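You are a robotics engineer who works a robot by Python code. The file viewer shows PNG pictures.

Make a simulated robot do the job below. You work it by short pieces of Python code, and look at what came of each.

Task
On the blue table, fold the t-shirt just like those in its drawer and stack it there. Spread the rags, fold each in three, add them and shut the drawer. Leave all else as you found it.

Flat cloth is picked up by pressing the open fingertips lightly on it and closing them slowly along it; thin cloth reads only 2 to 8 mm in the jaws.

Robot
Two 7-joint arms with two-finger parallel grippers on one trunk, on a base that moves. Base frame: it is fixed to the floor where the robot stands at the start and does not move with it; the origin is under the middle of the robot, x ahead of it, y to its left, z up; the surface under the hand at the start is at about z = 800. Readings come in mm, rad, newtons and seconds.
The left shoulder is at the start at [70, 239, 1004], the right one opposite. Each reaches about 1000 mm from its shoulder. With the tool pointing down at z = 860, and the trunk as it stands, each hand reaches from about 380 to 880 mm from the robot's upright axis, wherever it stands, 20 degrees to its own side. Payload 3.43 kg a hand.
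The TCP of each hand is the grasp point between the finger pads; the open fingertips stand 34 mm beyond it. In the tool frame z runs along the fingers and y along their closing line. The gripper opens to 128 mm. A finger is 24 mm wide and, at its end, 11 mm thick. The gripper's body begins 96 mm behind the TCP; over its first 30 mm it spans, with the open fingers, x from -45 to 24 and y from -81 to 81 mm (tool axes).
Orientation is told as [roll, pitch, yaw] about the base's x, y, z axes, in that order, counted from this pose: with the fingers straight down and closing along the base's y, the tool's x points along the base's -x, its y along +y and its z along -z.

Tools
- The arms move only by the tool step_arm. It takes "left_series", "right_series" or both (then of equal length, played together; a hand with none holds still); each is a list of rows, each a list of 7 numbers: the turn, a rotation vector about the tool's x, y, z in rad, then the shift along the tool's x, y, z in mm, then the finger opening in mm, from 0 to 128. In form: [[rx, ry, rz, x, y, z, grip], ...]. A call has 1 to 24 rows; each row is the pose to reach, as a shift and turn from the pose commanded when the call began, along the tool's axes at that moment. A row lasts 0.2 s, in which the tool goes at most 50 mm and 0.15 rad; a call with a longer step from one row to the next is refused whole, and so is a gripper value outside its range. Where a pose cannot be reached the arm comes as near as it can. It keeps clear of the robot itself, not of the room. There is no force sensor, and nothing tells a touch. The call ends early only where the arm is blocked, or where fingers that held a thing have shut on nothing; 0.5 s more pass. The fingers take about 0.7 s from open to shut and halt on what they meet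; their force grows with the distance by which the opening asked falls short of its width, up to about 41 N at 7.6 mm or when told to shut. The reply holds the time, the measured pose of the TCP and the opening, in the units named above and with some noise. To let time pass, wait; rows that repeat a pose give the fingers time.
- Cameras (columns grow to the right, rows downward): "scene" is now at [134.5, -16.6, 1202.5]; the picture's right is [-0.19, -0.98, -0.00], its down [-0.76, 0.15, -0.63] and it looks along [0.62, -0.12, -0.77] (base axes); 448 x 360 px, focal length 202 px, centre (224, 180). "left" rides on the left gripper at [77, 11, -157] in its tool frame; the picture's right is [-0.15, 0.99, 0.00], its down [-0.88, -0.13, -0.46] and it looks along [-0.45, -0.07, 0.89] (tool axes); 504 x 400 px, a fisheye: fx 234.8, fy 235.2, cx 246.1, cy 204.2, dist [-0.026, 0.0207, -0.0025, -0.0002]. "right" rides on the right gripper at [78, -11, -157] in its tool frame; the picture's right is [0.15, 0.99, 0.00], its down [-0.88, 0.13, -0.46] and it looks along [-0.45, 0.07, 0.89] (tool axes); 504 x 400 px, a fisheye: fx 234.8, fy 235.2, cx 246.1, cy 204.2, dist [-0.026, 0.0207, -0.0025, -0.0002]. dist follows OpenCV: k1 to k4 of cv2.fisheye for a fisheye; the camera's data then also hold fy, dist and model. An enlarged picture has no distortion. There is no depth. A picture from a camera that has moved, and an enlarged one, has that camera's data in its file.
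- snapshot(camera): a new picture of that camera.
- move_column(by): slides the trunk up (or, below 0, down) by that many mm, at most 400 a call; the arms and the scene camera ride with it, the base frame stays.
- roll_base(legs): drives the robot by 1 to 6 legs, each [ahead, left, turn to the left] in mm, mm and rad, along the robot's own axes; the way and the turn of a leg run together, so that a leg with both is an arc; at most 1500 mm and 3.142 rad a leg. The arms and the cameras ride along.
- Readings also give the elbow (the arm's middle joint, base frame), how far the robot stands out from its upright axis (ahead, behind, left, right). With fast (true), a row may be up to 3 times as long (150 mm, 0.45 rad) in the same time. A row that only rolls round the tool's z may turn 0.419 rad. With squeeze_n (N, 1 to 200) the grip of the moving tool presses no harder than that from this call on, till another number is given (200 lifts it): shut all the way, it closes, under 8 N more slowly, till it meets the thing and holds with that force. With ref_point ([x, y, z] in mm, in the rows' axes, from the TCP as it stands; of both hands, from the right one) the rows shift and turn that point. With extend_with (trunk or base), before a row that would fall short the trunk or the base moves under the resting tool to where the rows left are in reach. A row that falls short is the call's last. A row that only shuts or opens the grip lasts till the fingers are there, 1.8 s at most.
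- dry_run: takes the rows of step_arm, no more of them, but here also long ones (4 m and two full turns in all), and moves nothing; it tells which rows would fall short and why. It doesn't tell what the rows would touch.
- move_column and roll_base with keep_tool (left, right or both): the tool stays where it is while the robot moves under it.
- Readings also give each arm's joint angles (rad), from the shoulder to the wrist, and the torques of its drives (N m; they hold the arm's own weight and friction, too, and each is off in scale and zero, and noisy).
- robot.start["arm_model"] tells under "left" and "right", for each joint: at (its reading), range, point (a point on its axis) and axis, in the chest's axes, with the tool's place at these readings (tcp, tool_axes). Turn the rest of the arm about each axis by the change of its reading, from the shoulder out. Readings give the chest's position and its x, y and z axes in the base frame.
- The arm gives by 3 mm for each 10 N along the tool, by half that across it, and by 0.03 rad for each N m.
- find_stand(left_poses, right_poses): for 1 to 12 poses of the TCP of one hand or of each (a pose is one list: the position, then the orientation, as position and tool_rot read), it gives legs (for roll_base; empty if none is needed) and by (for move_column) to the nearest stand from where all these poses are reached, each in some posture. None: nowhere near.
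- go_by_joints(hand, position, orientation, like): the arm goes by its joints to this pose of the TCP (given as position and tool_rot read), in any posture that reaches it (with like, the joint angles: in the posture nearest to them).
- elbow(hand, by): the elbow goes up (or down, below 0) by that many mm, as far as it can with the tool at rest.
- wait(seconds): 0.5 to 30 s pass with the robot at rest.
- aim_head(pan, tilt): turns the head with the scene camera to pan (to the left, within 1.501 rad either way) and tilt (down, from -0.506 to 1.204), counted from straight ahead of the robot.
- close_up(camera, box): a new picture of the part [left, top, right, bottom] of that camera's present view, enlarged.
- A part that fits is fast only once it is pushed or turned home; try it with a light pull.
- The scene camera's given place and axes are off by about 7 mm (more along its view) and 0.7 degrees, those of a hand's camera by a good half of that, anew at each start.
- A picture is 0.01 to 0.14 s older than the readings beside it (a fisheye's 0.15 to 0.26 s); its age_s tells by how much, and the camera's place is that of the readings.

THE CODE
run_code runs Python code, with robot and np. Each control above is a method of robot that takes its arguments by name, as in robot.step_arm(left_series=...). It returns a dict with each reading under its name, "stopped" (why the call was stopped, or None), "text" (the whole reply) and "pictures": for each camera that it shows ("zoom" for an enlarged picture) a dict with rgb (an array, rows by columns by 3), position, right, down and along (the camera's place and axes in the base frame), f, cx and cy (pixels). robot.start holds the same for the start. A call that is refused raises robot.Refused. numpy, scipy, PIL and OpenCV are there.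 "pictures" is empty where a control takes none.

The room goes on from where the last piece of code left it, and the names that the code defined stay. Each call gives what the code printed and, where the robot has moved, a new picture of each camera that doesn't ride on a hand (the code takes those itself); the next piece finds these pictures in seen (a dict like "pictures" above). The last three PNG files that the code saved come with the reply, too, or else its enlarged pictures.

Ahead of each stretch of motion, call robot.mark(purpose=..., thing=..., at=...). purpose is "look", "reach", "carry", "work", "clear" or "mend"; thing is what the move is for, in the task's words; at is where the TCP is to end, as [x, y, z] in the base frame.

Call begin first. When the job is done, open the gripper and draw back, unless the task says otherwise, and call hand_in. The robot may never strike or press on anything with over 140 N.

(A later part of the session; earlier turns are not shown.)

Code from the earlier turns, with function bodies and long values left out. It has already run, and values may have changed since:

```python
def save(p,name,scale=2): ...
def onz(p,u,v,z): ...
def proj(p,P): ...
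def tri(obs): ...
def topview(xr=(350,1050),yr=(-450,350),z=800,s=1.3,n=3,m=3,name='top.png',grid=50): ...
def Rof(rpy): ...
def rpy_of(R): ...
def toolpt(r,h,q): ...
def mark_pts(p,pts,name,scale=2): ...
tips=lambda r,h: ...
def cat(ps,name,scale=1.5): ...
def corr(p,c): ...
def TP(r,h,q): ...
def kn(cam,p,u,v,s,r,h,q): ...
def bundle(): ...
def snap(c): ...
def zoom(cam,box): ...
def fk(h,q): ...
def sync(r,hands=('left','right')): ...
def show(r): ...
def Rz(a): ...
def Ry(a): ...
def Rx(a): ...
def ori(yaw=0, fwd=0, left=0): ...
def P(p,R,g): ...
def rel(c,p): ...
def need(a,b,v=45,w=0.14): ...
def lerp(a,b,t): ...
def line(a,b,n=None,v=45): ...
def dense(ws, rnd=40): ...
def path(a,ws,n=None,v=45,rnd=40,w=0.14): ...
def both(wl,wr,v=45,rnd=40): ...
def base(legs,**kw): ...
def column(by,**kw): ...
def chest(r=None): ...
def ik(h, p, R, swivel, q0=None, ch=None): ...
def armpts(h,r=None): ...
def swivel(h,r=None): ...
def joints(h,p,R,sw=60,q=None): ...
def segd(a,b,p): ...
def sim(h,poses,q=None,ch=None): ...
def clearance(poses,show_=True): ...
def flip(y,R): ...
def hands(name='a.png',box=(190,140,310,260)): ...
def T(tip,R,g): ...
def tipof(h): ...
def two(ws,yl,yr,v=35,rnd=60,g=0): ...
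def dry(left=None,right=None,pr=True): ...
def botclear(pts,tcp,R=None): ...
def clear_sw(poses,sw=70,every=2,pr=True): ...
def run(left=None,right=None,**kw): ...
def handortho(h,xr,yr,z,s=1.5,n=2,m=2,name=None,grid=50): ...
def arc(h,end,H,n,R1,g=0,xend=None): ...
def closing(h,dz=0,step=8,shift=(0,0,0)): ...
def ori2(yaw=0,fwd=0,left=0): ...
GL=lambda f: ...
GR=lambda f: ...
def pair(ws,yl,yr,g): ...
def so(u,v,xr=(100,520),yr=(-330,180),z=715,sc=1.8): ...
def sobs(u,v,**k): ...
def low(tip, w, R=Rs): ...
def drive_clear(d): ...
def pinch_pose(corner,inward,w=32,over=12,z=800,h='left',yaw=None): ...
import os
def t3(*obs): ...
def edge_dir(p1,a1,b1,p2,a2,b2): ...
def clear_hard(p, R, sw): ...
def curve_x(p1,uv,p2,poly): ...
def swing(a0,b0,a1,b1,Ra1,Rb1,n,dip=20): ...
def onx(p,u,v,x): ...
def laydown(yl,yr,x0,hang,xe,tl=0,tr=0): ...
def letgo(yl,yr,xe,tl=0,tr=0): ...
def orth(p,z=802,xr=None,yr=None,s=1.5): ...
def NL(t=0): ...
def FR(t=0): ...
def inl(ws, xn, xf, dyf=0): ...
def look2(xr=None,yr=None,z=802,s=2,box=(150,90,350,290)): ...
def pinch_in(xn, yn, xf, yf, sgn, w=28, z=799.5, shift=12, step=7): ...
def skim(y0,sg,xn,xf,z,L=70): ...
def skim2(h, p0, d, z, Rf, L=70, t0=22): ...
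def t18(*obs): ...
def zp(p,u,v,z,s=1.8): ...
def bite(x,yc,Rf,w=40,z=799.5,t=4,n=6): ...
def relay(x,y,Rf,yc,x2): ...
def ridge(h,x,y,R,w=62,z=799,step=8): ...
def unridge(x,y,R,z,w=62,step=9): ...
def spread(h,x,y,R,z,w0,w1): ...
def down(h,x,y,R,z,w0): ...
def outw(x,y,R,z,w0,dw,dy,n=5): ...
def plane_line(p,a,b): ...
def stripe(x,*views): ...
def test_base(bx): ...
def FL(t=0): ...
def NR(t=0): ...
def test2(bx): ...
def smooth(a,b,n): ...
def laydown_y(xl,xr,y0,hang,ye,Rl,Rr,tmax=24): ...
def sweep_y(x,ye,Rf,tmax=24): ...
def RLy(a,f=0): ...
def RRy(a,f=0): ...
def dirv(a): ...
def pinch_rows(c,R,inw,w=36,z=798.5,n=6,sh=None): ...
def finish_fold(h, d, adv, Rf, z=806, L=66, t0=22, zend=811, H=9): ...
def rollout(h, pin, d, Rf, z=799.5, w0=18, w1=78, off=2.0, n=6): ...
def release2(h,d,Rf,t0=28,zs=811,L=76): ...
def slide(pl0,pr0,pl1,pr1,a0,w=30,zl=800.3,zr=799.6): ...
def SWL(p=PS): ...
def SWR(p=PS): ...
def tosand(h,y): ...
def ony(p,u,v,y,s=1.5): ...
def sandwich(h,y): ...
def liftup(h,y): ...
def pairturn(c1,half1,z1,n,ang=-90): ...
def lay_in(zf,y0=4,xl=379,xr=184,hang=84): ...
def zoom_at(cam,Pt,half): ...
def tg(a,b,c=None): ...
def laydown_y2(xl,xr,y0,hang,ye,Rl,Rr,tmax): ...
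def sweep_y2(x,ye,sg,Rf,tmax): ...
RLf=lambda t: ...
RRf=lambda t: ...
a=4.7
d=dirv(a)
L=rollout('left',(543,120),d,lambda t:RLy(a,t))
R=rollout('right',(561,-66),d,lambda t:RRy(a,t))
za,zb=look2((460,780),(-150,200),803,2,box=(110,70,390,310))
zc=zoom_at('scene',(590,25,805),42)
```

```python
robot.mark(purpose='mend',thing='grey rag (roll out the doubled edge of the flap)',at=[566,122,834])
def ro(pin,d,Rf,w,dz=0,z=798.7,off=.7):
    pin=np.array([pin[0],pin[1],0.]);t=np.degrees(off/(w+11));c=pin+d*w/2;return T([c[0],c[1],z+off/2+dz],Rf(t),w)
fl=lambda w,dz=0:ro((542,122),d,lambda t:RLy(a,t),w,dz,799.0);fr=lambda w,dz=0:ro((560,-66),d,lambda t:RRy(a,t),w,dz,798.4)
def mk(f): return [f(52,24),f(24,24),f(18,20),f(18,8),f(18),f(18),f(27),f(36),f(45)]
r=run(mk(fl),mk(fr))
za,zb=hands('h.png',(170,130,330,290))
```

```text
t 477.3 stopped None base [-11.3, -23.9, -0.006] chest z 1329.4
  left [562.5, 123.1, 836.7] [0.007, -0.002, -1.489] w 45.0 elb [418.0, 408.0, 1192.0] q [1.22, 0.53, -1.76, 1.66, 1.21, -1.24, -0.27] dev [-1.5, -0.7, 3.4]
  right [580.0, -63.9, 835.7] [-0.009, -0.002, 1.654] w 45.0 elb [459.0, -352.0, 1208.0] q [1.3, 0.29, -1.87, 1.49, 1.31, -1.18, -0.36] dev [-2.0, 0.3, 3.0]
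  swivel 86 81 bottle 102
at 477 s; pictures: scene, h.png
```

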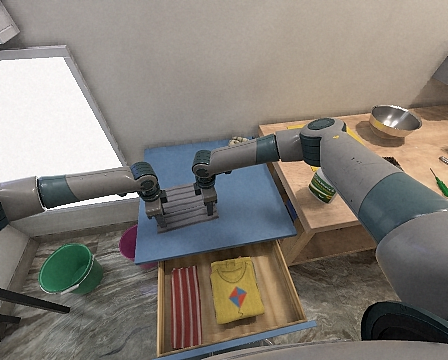

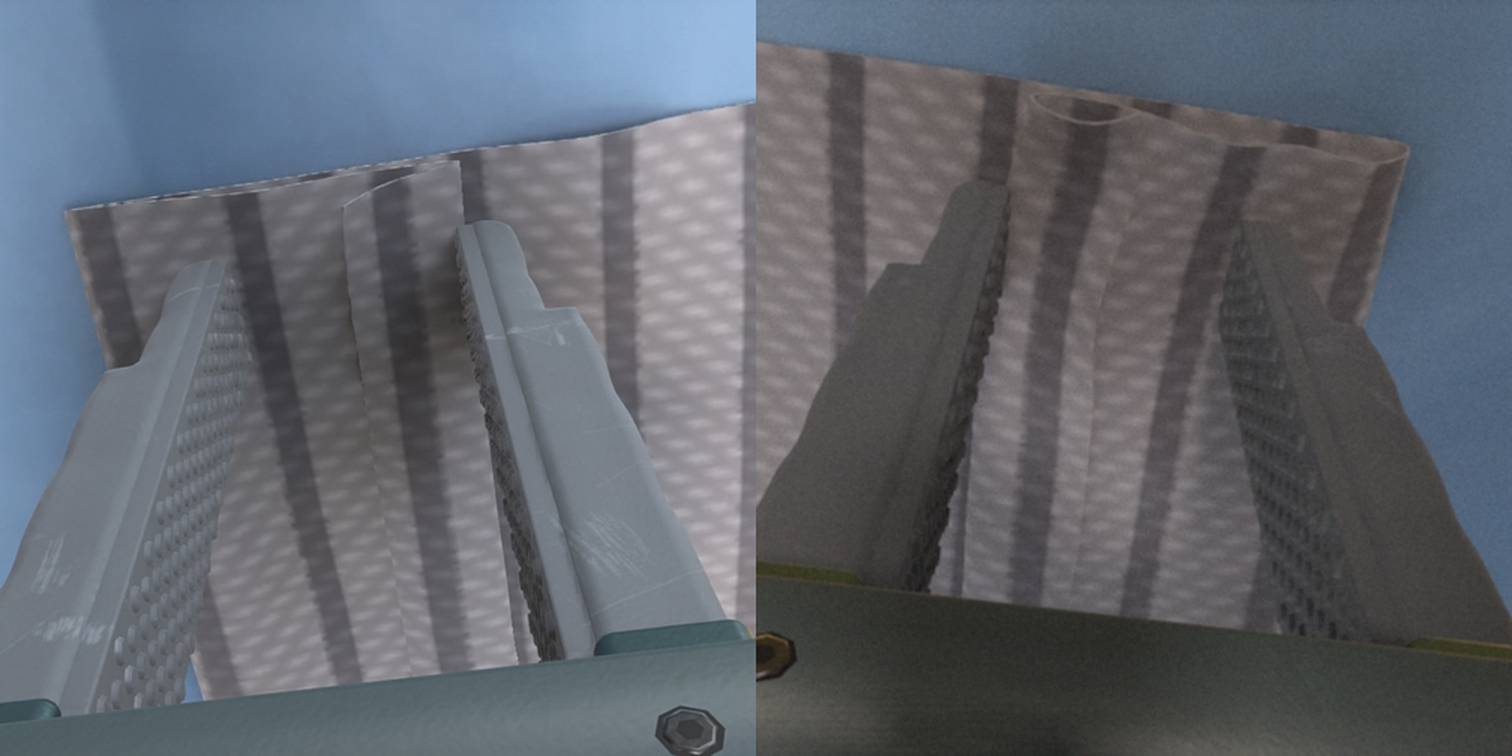

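```python
zc=zoom_at('scene',(575,25,805),38);save(zc,'a.png',3)
za=zoom_at('left',(566,110,805),36);zb=zoom_at('right',(582,-50,805),36);cat([za,zb],'h.png',1.8)
for P_ in [(563,123,803),(568,89,803),(581,-44,803),(581,-66,803),(578,-20,803)]: print(P_,(proj(zc,P_)*3).round())
```

```text
(563, 123, 803) [339. 646.]
(568, 89, 803) [460. 610.]
(581, -44, 803) [915. 495.]
(581, -66, 803) [989. 483.]
(578, -20, 803) [835. 518.]
at 477 s; pictures: a.png, h.png
```

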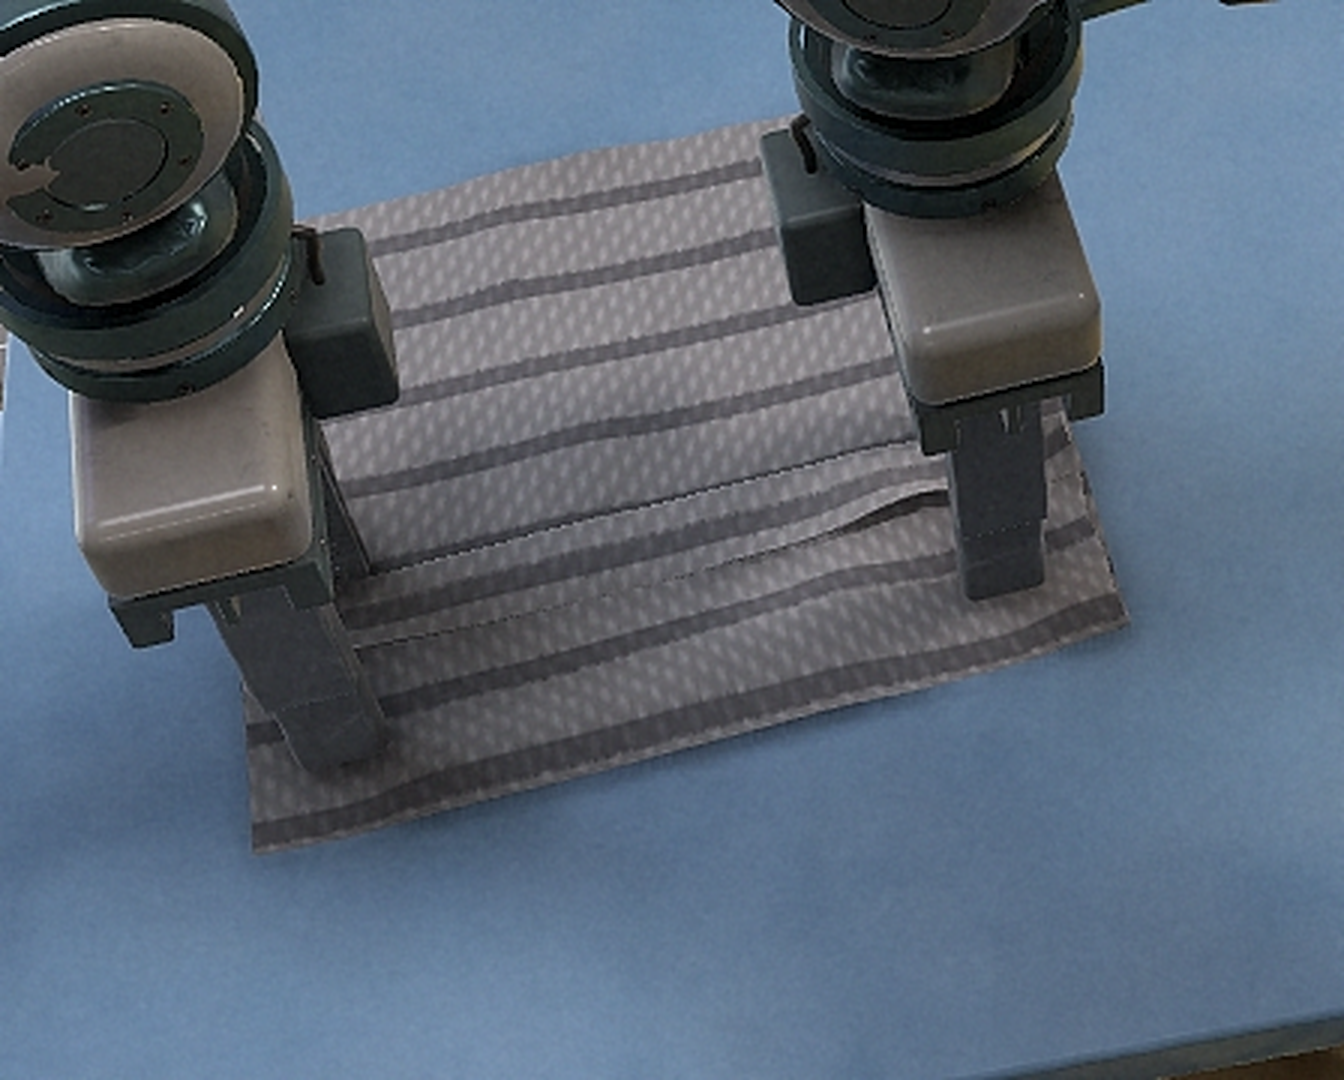

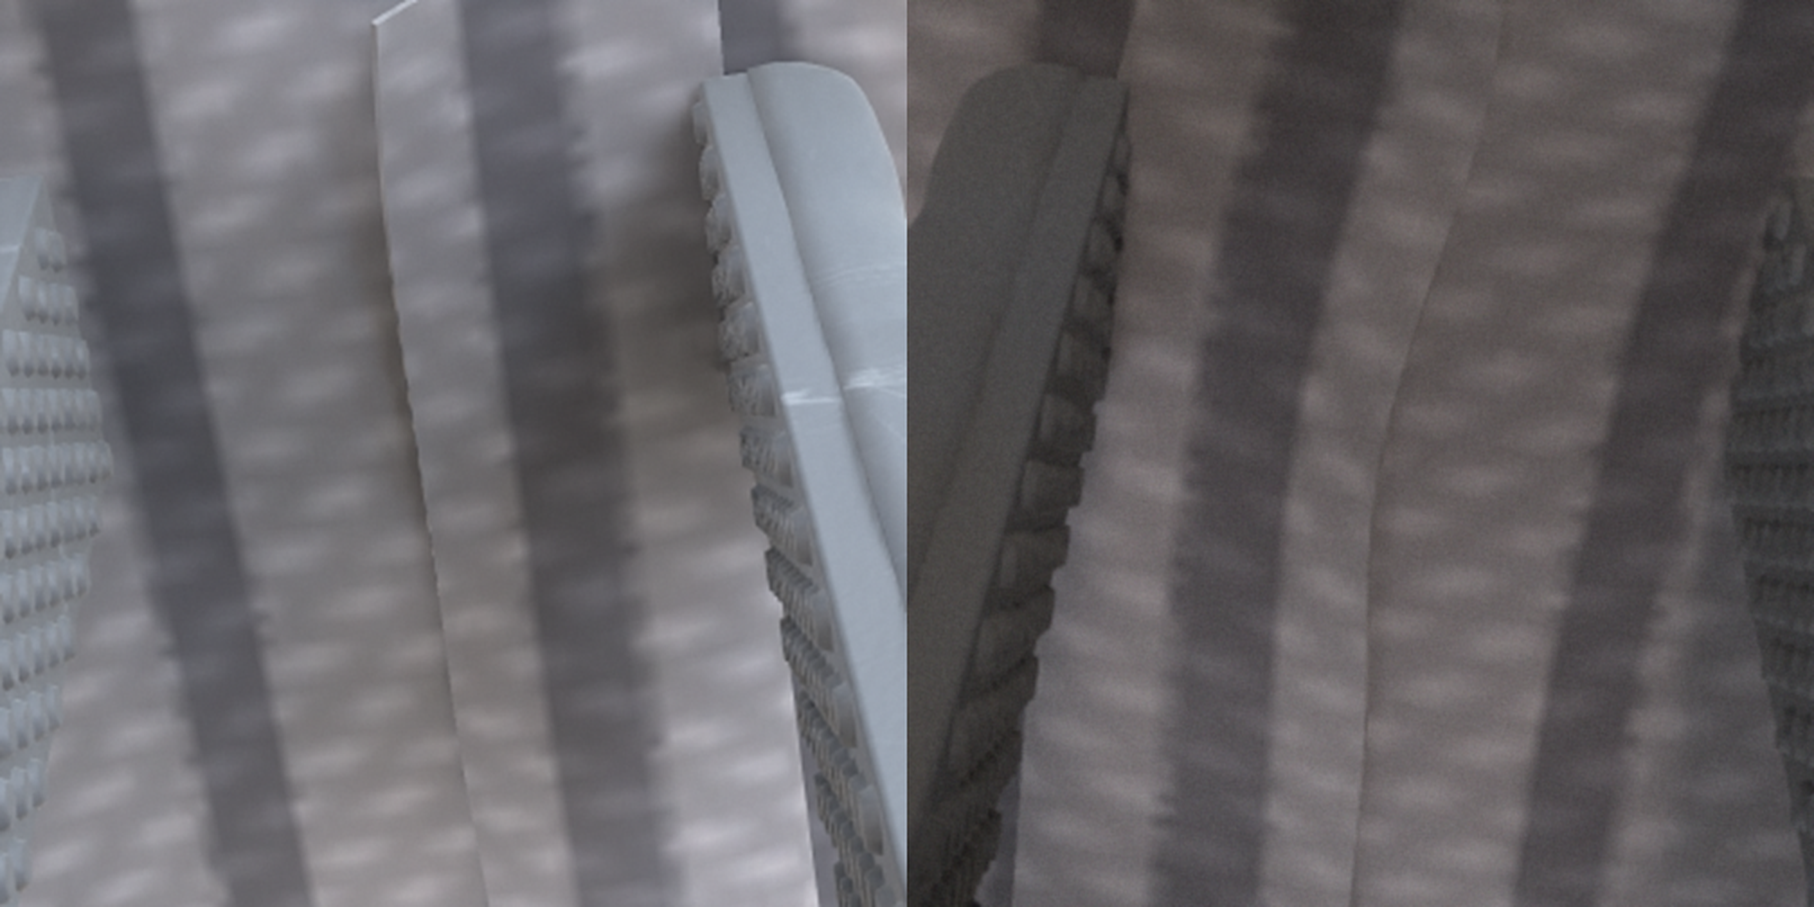

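```python
robot.mark(purpose='mend',thing='grey rag (push the doubled edge over)',at=[647,138,845])
def padrow(x,y,z,Rf,w=50,t=2.0):
    c=np.array([x,y,0.])+d*w/2;return T([c[0],c[1],z+np.radians(t)*(w/2+6)],Rf(t),w)
Lp=[(543,125,804.4),(553,129,803.8),(563,130,803.6),(573,131,803.8),(583,132,806),(595,133,809),(608,134,810),(622,135,810)]
Rp=[(561,-60,804.2),(571,-54,803.4),(581,-52,803),(591,-51,803.2),(601,-50,805.5),(613,-49,808.5),(626,-48,809.5),(640,-47,809.5)]
r=run([padrow(*p,lambda t:RLy(a,t)) for p in Lp],[padrow(*p,lambda t:RRy(a,t)) for p in Rp])
za,zb=hands('h.png',(110,70,390,310))
zc=zoom_at('scene',(590,25,805),42);save(zc,'a.png',2.5)
```

```text
t 479.7 stopped None base [-11.3, -23.9, -0.006] chest z 1328.7
  left [645.4, 137.1, 845.5] [0.035, -0.002, -1.489] w 49.9 elb [432.0, 384.0, 1199.0] q [1.25, 0.47, -1.71, 1.4, 1.29, -1.23, -0.48] dev [-0.3, 0.1, 0.4]
  right [663.0, -45.3, 844.8] [-0.035, -0.003, 1.655] w 49.9 elb [468.0, -303.0, 1211.0] q [1.31, 0.17, -1.83, 1.17, 1.4, -1.18, -0.59] dev [-0.7, -0.3, 0.2]
  swivel 86 82 bottle 140
at 480 s; pictures: scene, h.png, a.png
```

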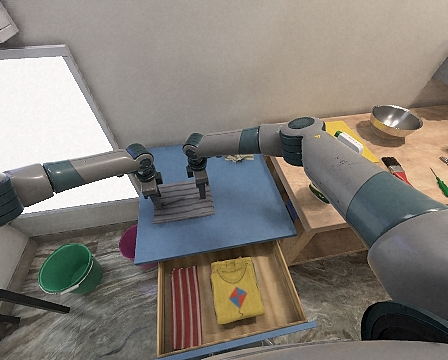

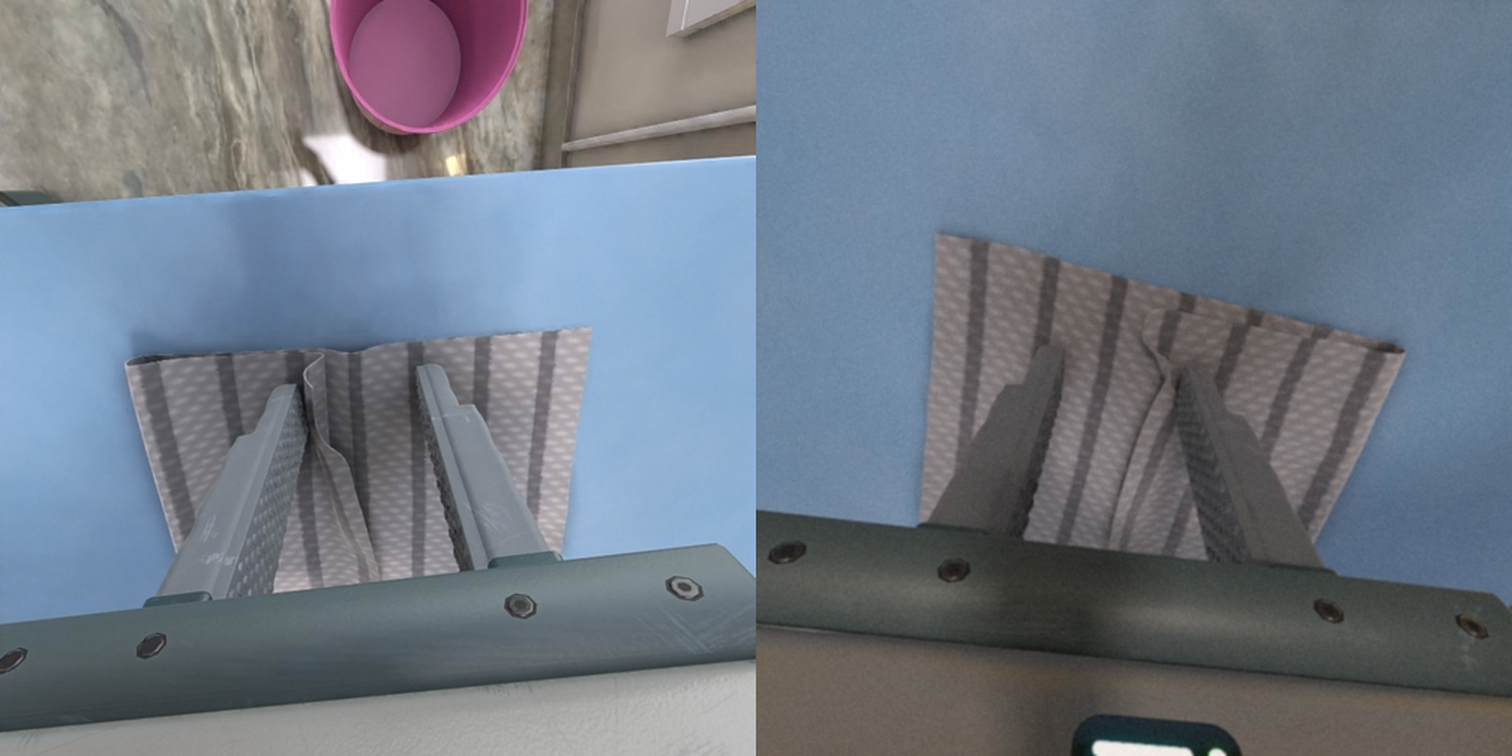

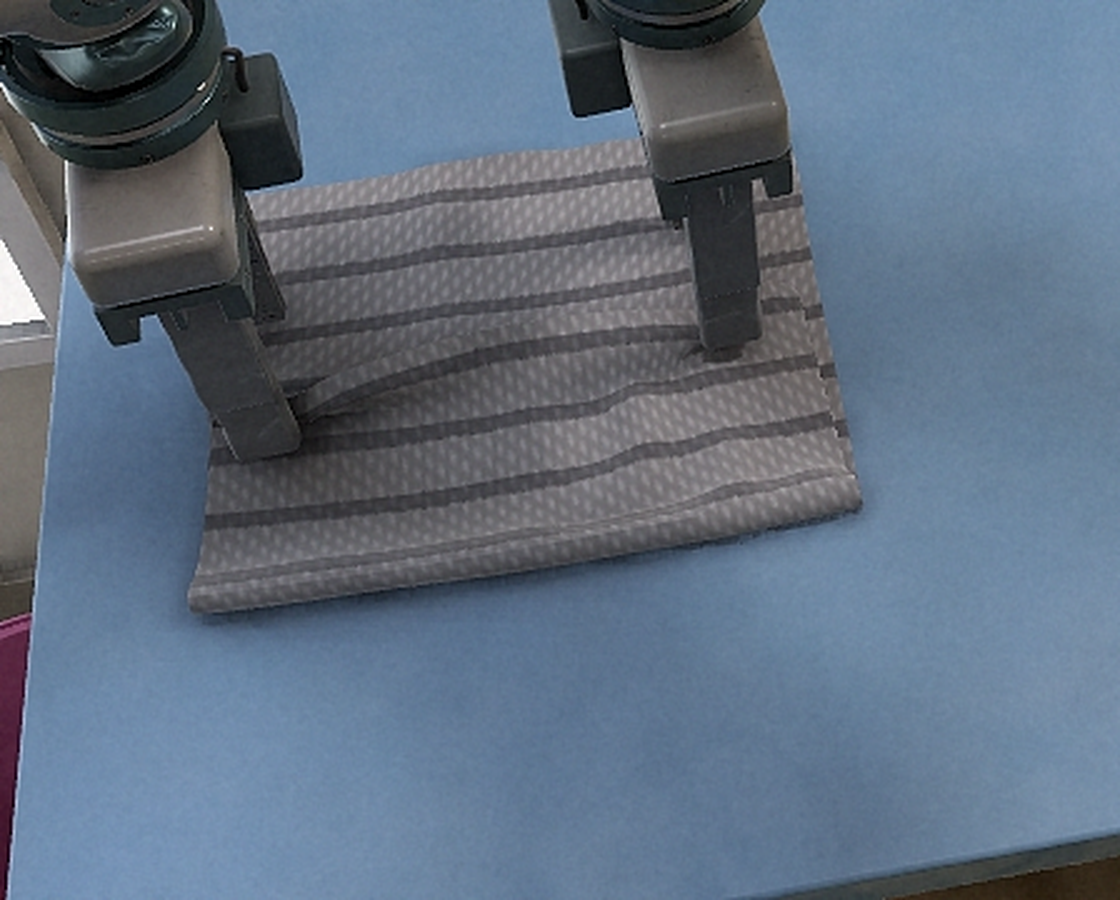

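```python
za=zoom_at('left',(622,130,810),34);zb=zoom_at('right',(640,-50,810),34);cat([za,zb],'h.png',1.8)
pl=snap('left');pr=snap('right');psn=snap('scene')
o=[orth(p,803,(480,790),(-130,210),1.8) for p in (pl,pr,psn)];os.remove('_o.png');cat(o,'o.png',1)
```

```text
at 480 s; pictures: h.png, o.png
```

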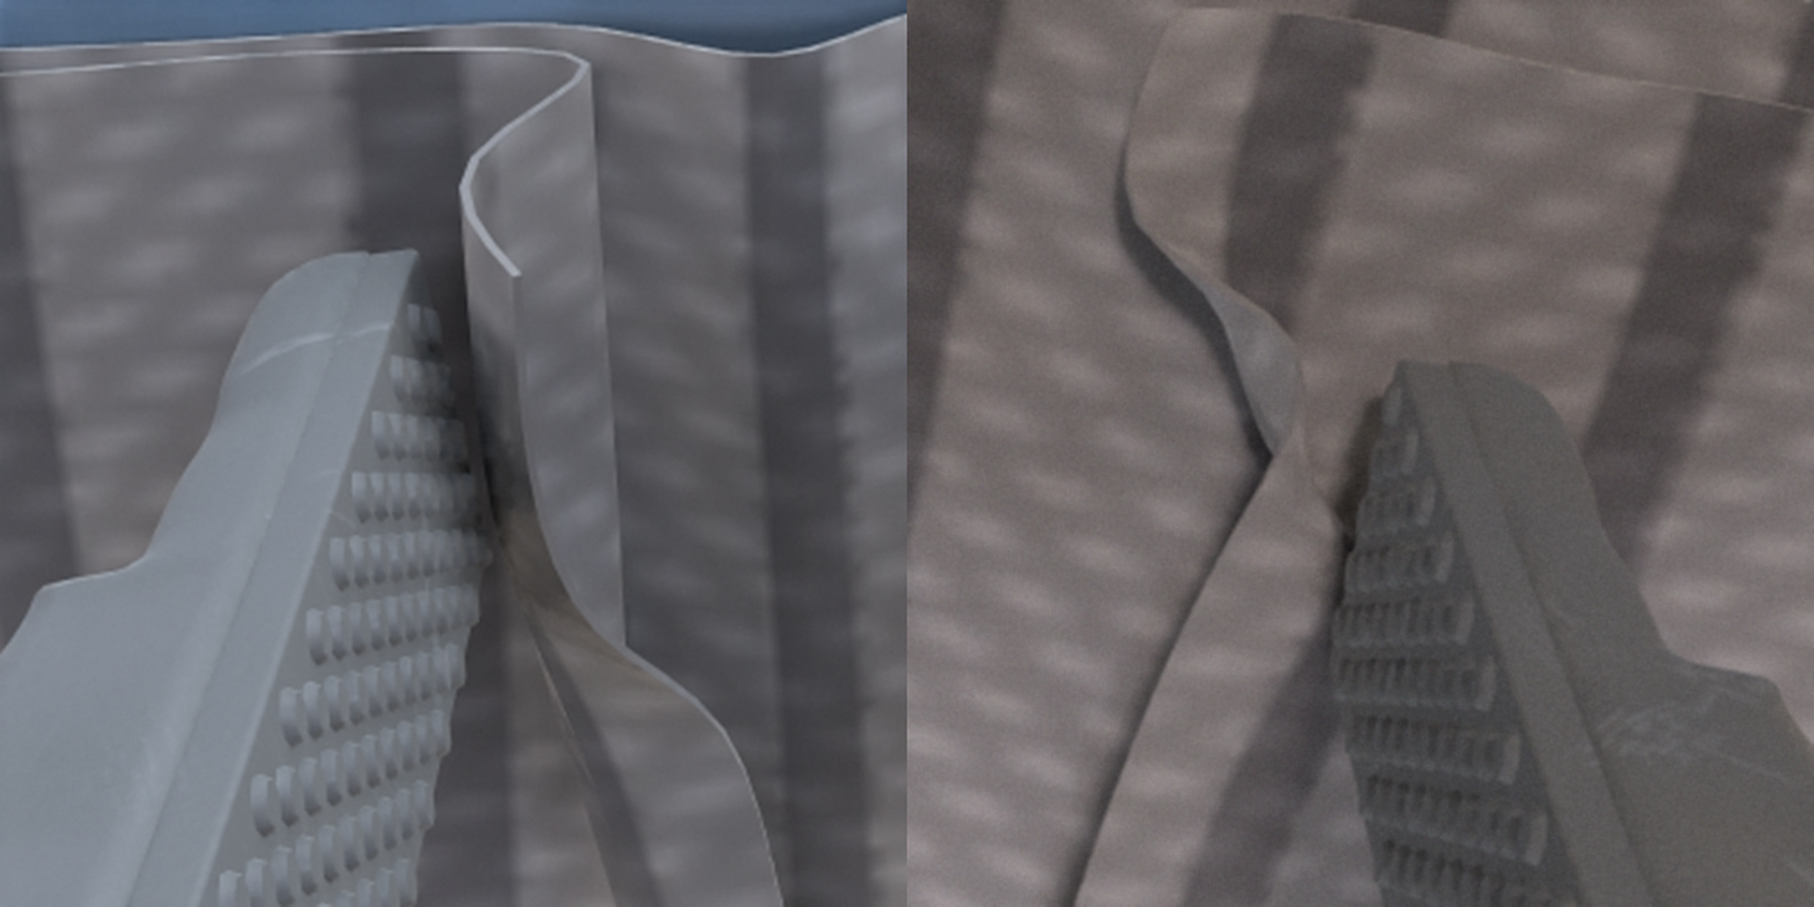

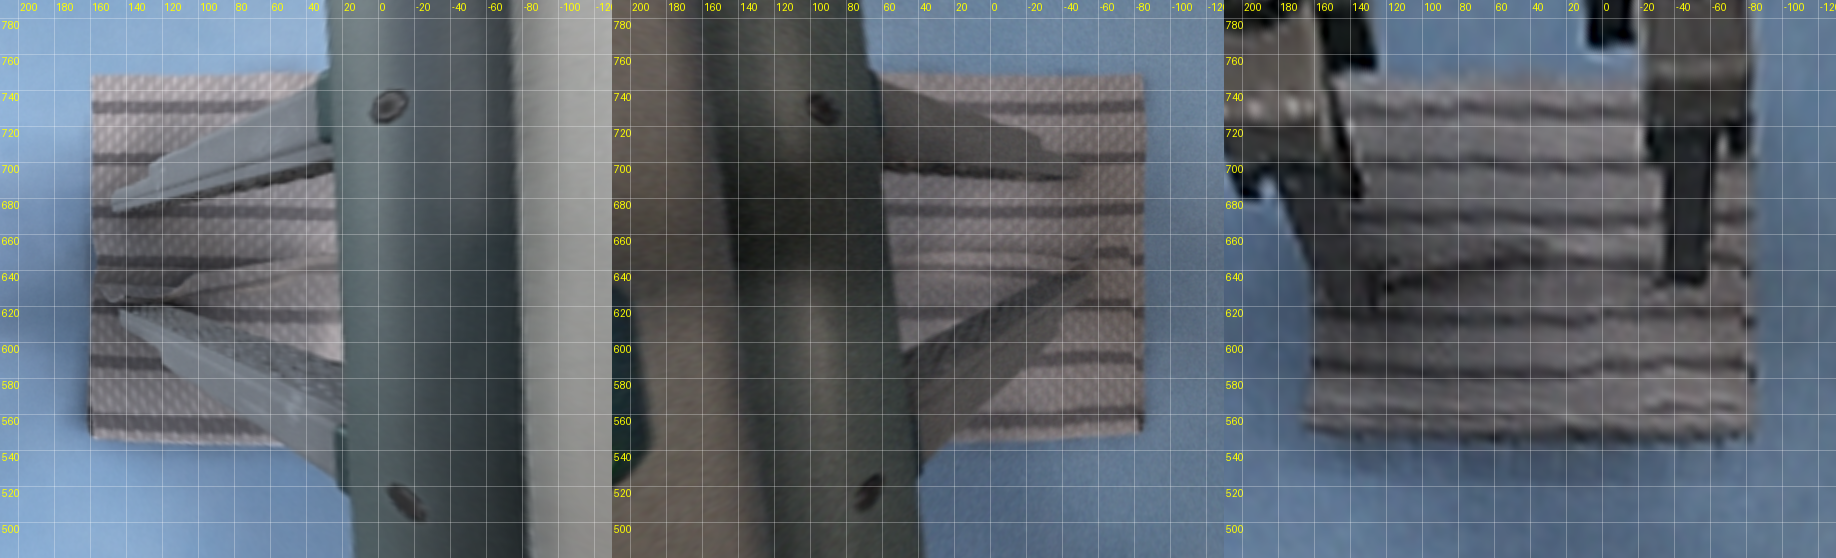

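```python
a=0.0;d=dirv(a)
robot.mark(purpose='reach',thing='grey rag (far edge)',at=[727,138,872])
L=[T([647,137,818],RLy(4,2),50),T([662,137,819],RLy(3,2),48),T([684,138,820],RLy(2,1),44),T([708,138,828],RLy(1),40),T([726,138,838],RLy(0),36)]
R=[T([665,-46,817],RRy(4,2),50),T([678,-48,817],RRy(3,2),48),T([696,-52,819],RRy(2,1),44),T([713,-57,828],RRy(1),40),T([726,-61,838],RRy(0),36)]
r=run(L,R)
za,zb=look2((500,790),(-130,210),803,2,box=(110,70,390,310))
zc=zoom_at('scene',(630,35,805),42);save(zc,'a.png',2.5)
```

```text
t 481.3 stopped None base [-11.2, -23.9, -0.006] chest z 1329.1
  left [725.7, 138.5, 872.5] [-0.004, -0.002, -1.567] w 36.0 elb [457.0, 326.0, 1213.0] q [1.3, 0.33, -1.66, 1.01, 1.44, -1.28, -0.85] dev [-0.3, 0.5, 0.5]
  right [725.8, -60.9, 872.5] [0.003, 0.0, 1.574] w 36.0 elb [472.0, -265.0, 1218.0] q [1.32, 0.09, -1.75, 0.84, 1.51, -1.26, -0.78] dev [-0.2, 0.1, 0.5]
  swivel 87 84 bottle 173
at 481 s; pictures: scene, h.png, o.png, a.png
```

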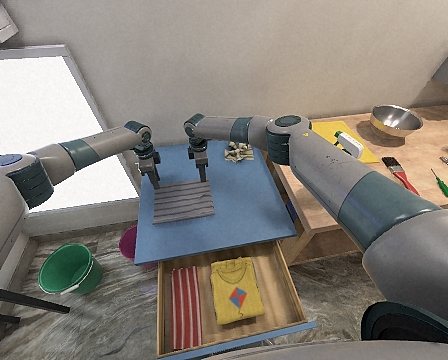

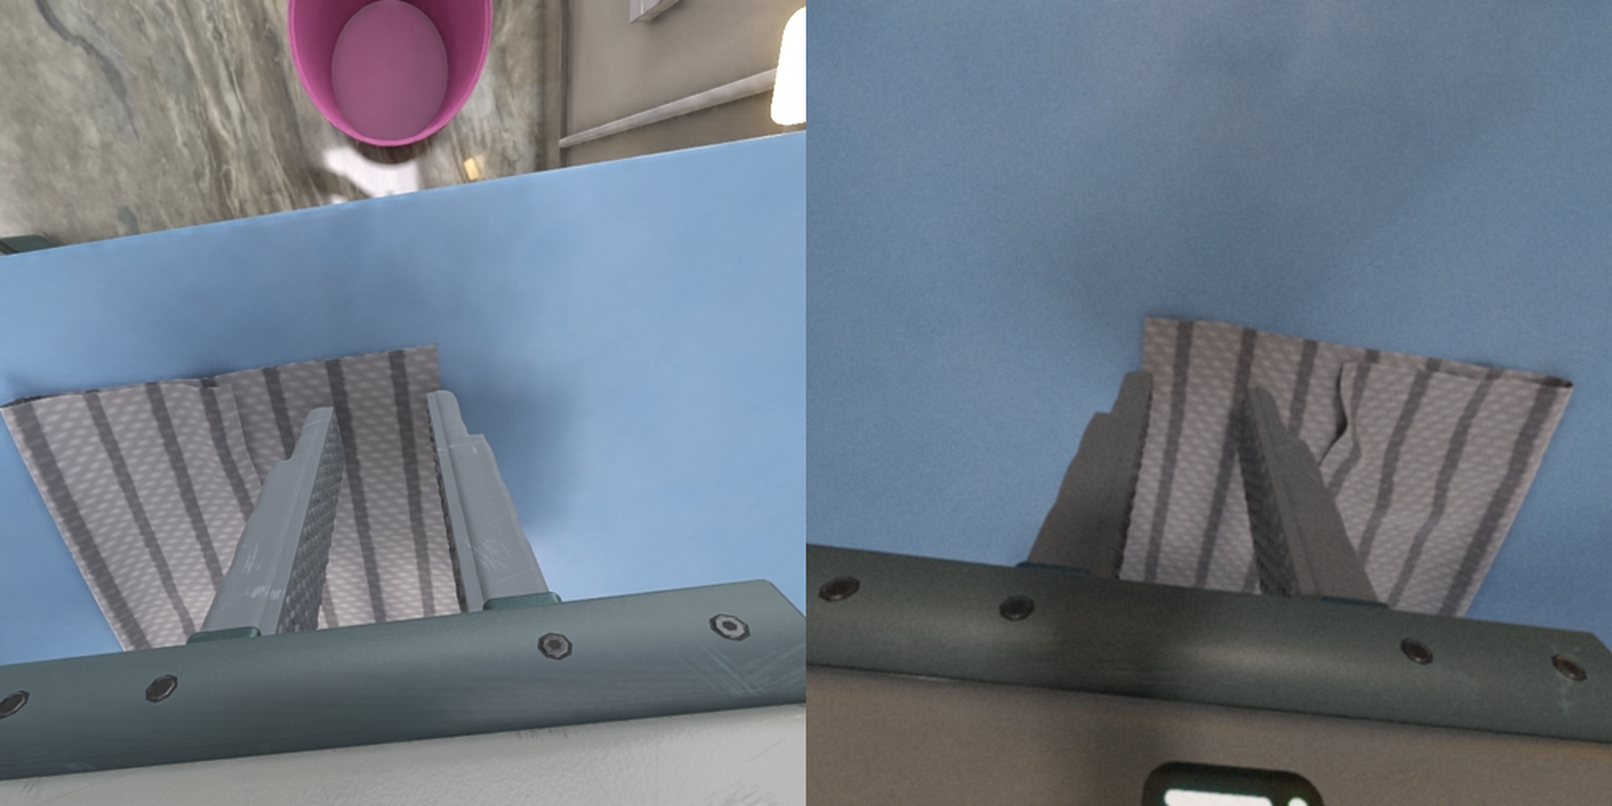

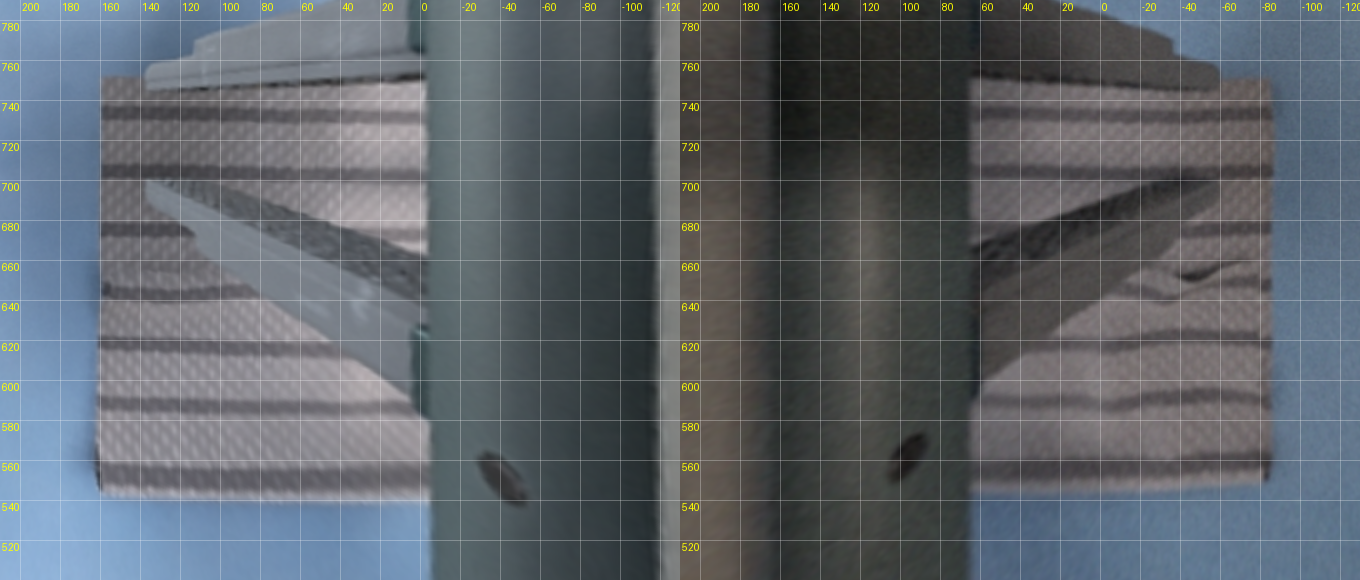

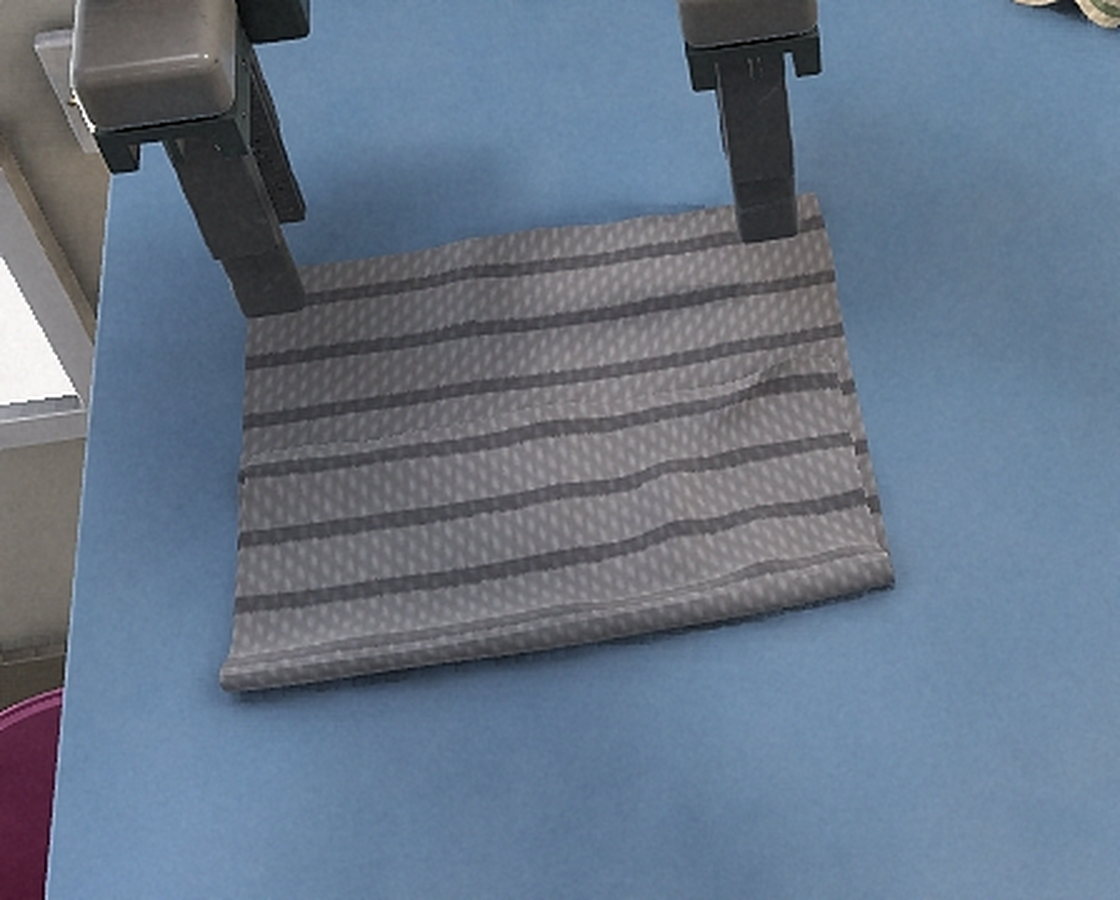

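```python
a=0.0;d=-dirv(a)
robot.mark(purpose='reach',thing='grey rag (far edge)',at=[713,138,832])
L=[T([726,138,822],RLy(a),36)]+pinch_rows((726,138),RLy(a),d,z=798.6)
R=[T([726,-62,822],RRy(a),36)]+pinch_rows((726,-62),RRy(a),d,z=798.2)
r=run(L,R)
za,zb=look2((500,790),(-130,210),803,2,box=(110,70,390,310))
```

```text
t 483.9 stopped None base [-11.2, -23.9, -0.006] chest z 1330.0
  left [714.7, 138.0, 836.0] [0.005, -0.005, -1.567] w 1.9 elb [450.0, 324.0, 1191.0] q [1.24, 0.32, -1.66, 1.0, 1.4, -1.23, -0.84] dev [1.7, 0.0, 3.4]
  right [714.1, -61.7, 835.0] [-0.007, 0.0, 1.574] w 2.2 elb [466.0, -264.0, 1198.0] q [1.27, 0.08, -1.78, 0.84, 1.49, -1.2, -0.77] dev [1.1, 0.3, 2.8]
  swivel 88 84 bottle 171
at 484 s; pictures: scene, h.png, o.png
```

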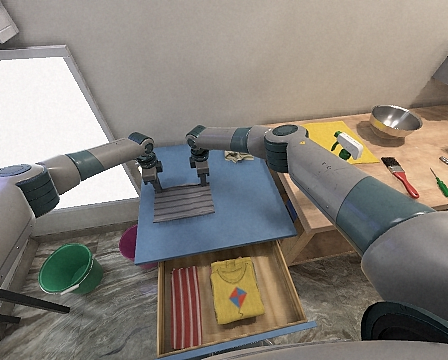

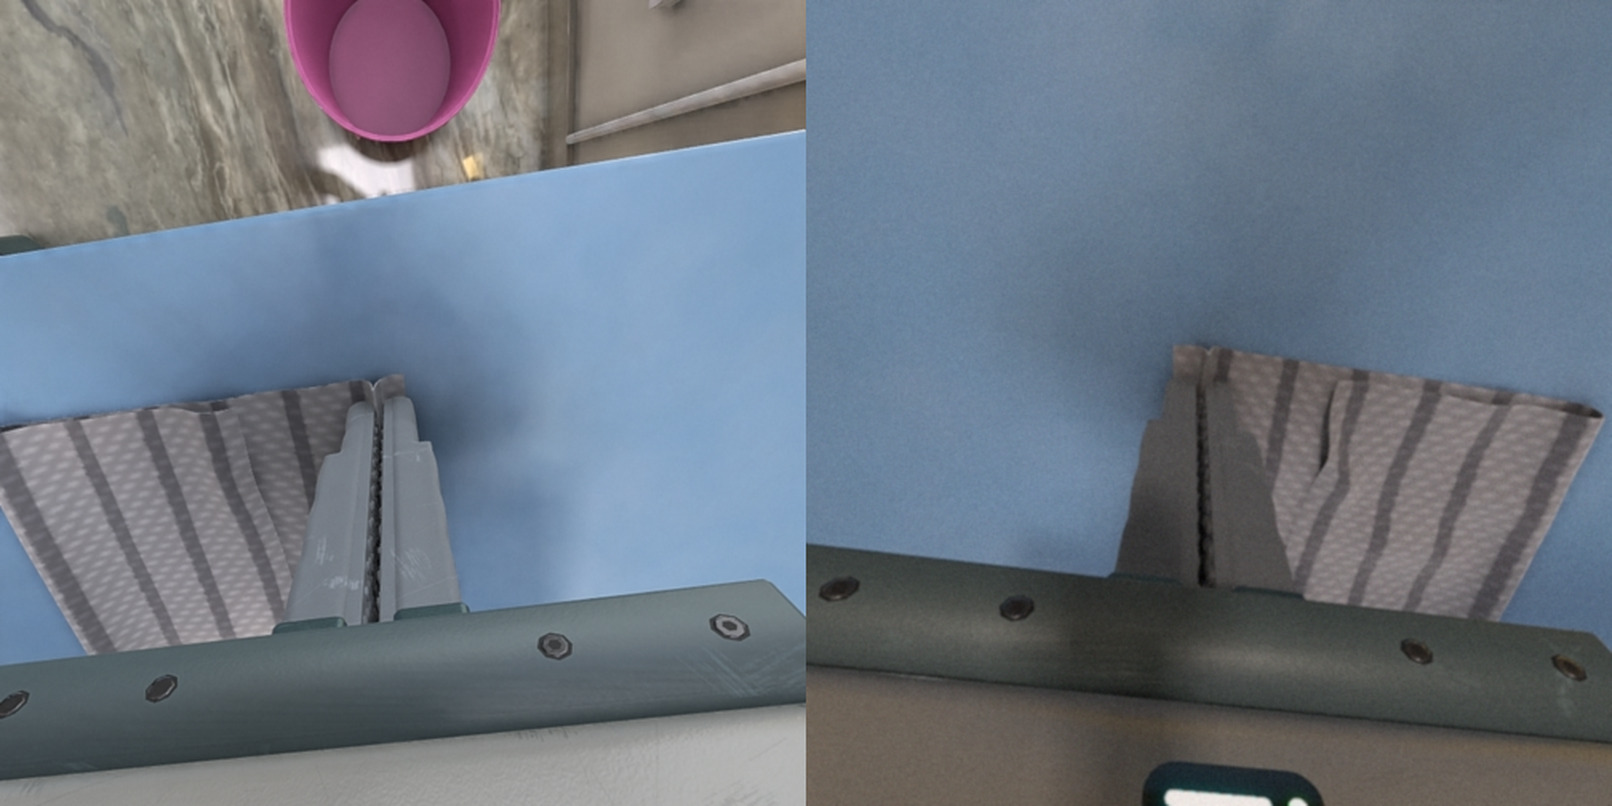

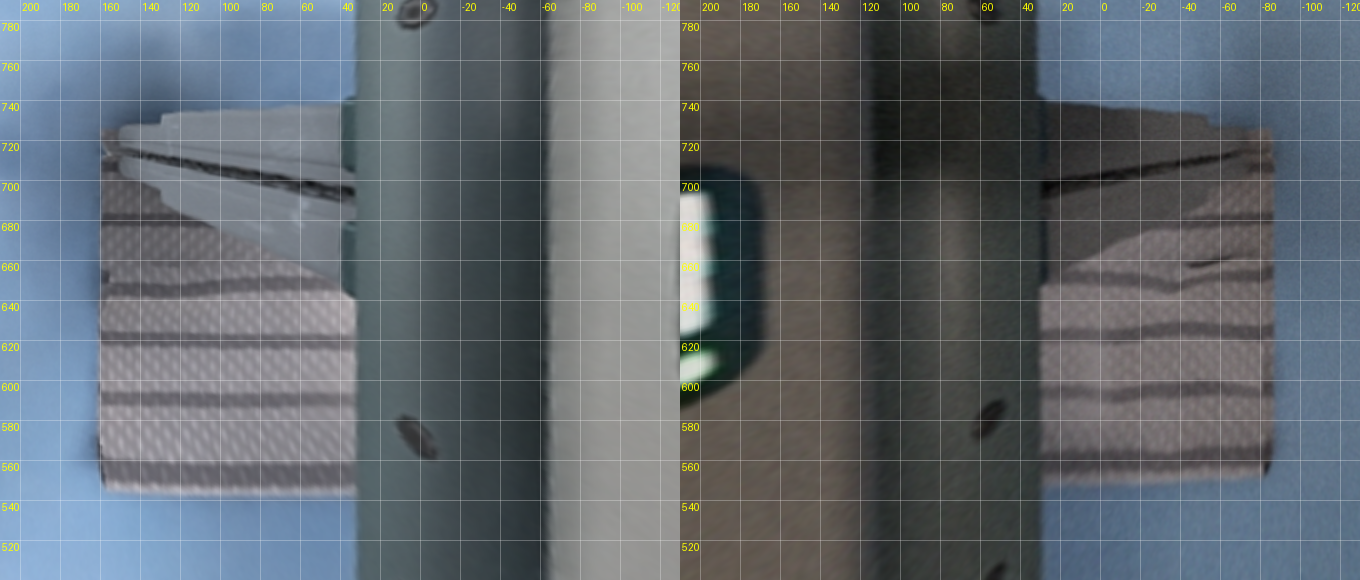

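```python
robot.mark(purpose='work',thing='grey rag (fold the far third over)',at=[601,138,846])
L=arc('left',(617,138,817),38,8,RLy(a,28));R=arc('right',(618,-62,817),38,8,RRy(a,28))
r=run(L,R)
za,zb=look2((500,790),(-130,210),805,2,box=(150,110,350,290))
```

```text
t 486.0 stopped None base [-11.2, -23.9, -0.006] chest z 1329.5
  left [601.0, 137.9, 847.4] [0.489, -0.003, -1.569] w 1.9 elb [396.0, 439.0, 1183.0] q [1.18, 0.61, -1.82, 1.87, 0.58, -1.18, -0.0] dev [-0.0, -0.1, 0.4]
  right [601.2, -61.5, 847.6] [-0.489, 0.0, 1.573] w 2.2 elb [455.0, -365.0, 1206.0] q [1.3, 0.32, -1.98, 1.75, 0.67, -1.2, 0.2] dev [-0.8, 0.5, 0.6]
  swivel 84 79 bottle 90
at 486 s; pictures: scene, h.png, o.png
```

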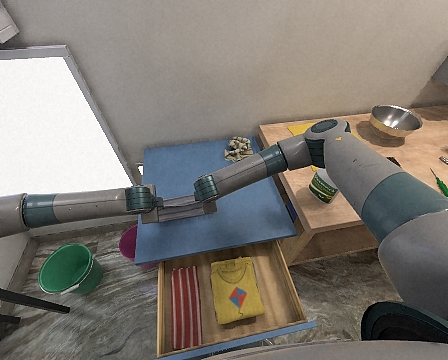

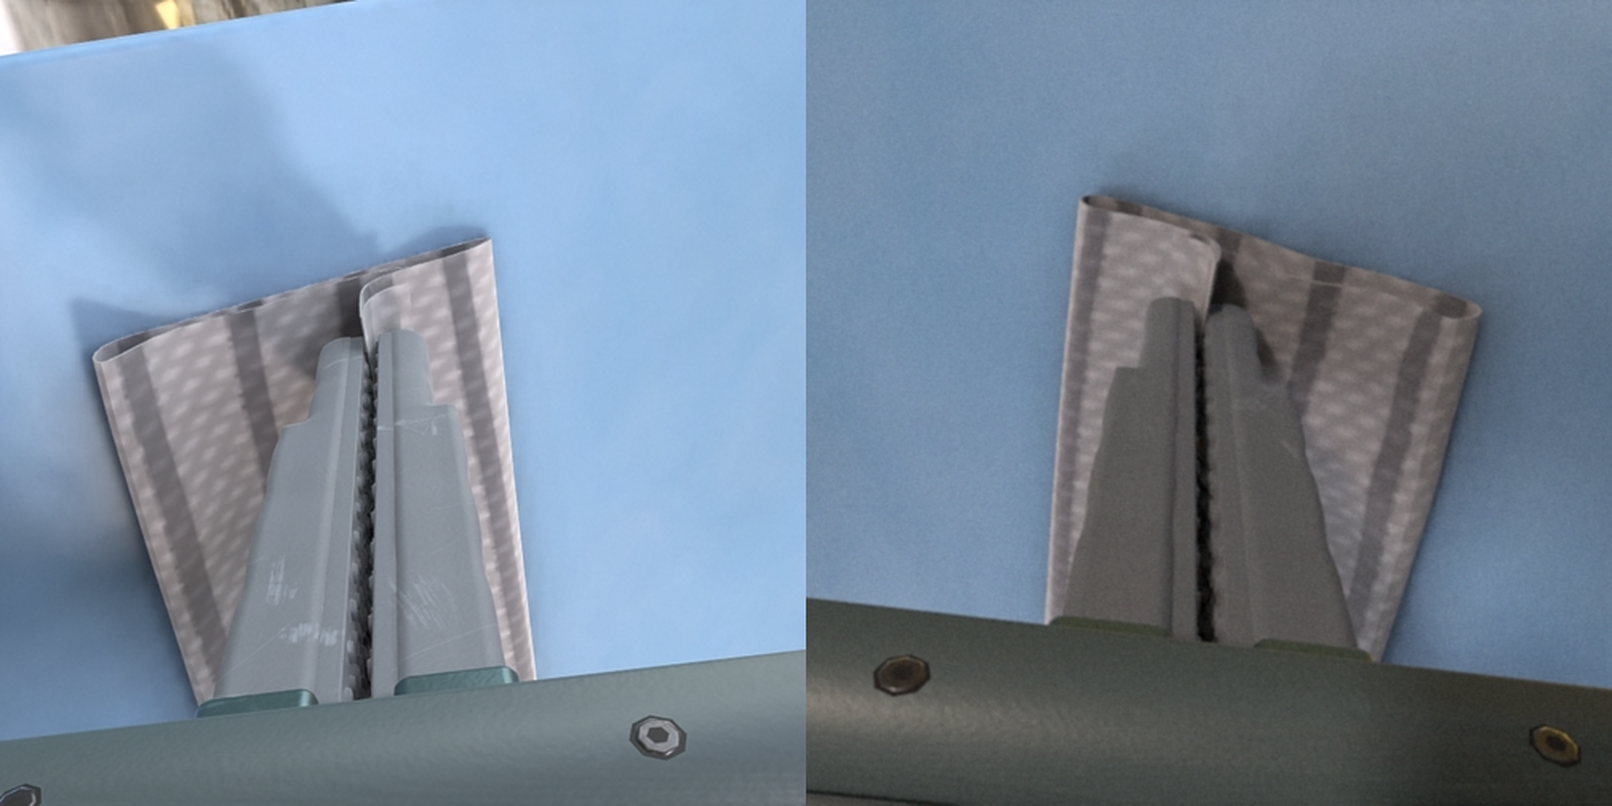

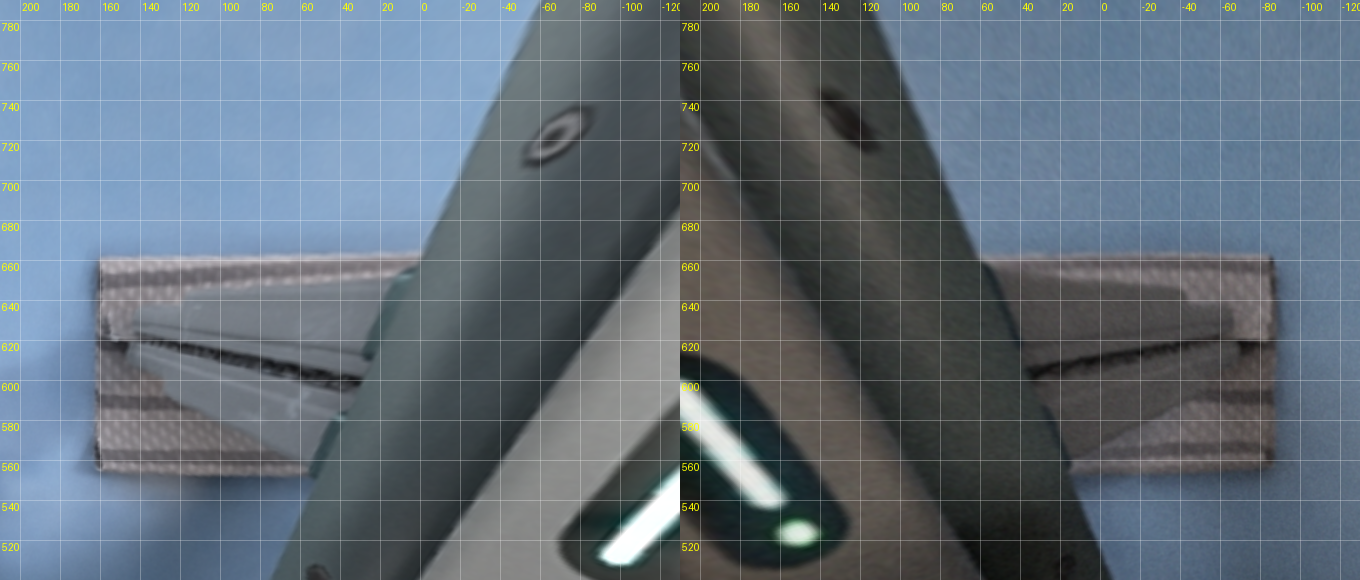

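```python
robot.mark(purpose='work',thing='grey rag (lay the flap down)',at=[625,138,859])
L=release2('left',d,lambda t:RLy(a,t))[:2];R=release2('right',d,lambda t:RRy(a,t))[:2]
L+=[T([634,138,827],RLy(a,20),48)];R+=[T([635,-62,827],RRy(a,20),48)]
r=run(L,R)
za,zb=hands('h.png',(160,110,330,280))
zc=zoom_at('scene',(610,35,805),38);save(zc,'a.png',2.5)
```

```text
t 487.2 stopped None base [-11.2, -23.9, -0.006] chest z 1329.1
  left [621.7, 137.9, 858.8] [0.349, -0.003, -1.569] w 48.4 elb [411.0, 428.0, 1204.0] q [1.25, 0.58, -1.8, 1.76, 0.85, -1.15, -0.17] dev [-0.7, -0.1, -0.1]
  right [622.6, -62.1, 859.4] [-0.351, 0.0, 1.573] w 48.0 elb [462.0, -360.0, 1227.0] q [1.35, 0.3, -1.95, 1.64, 0.92, -1.13, 0.02] dev [-0.8, -0.1, 0.5]
  swivel 84 78 bottle 102
at 487 s; pictures: scene, h.png, a.png
```

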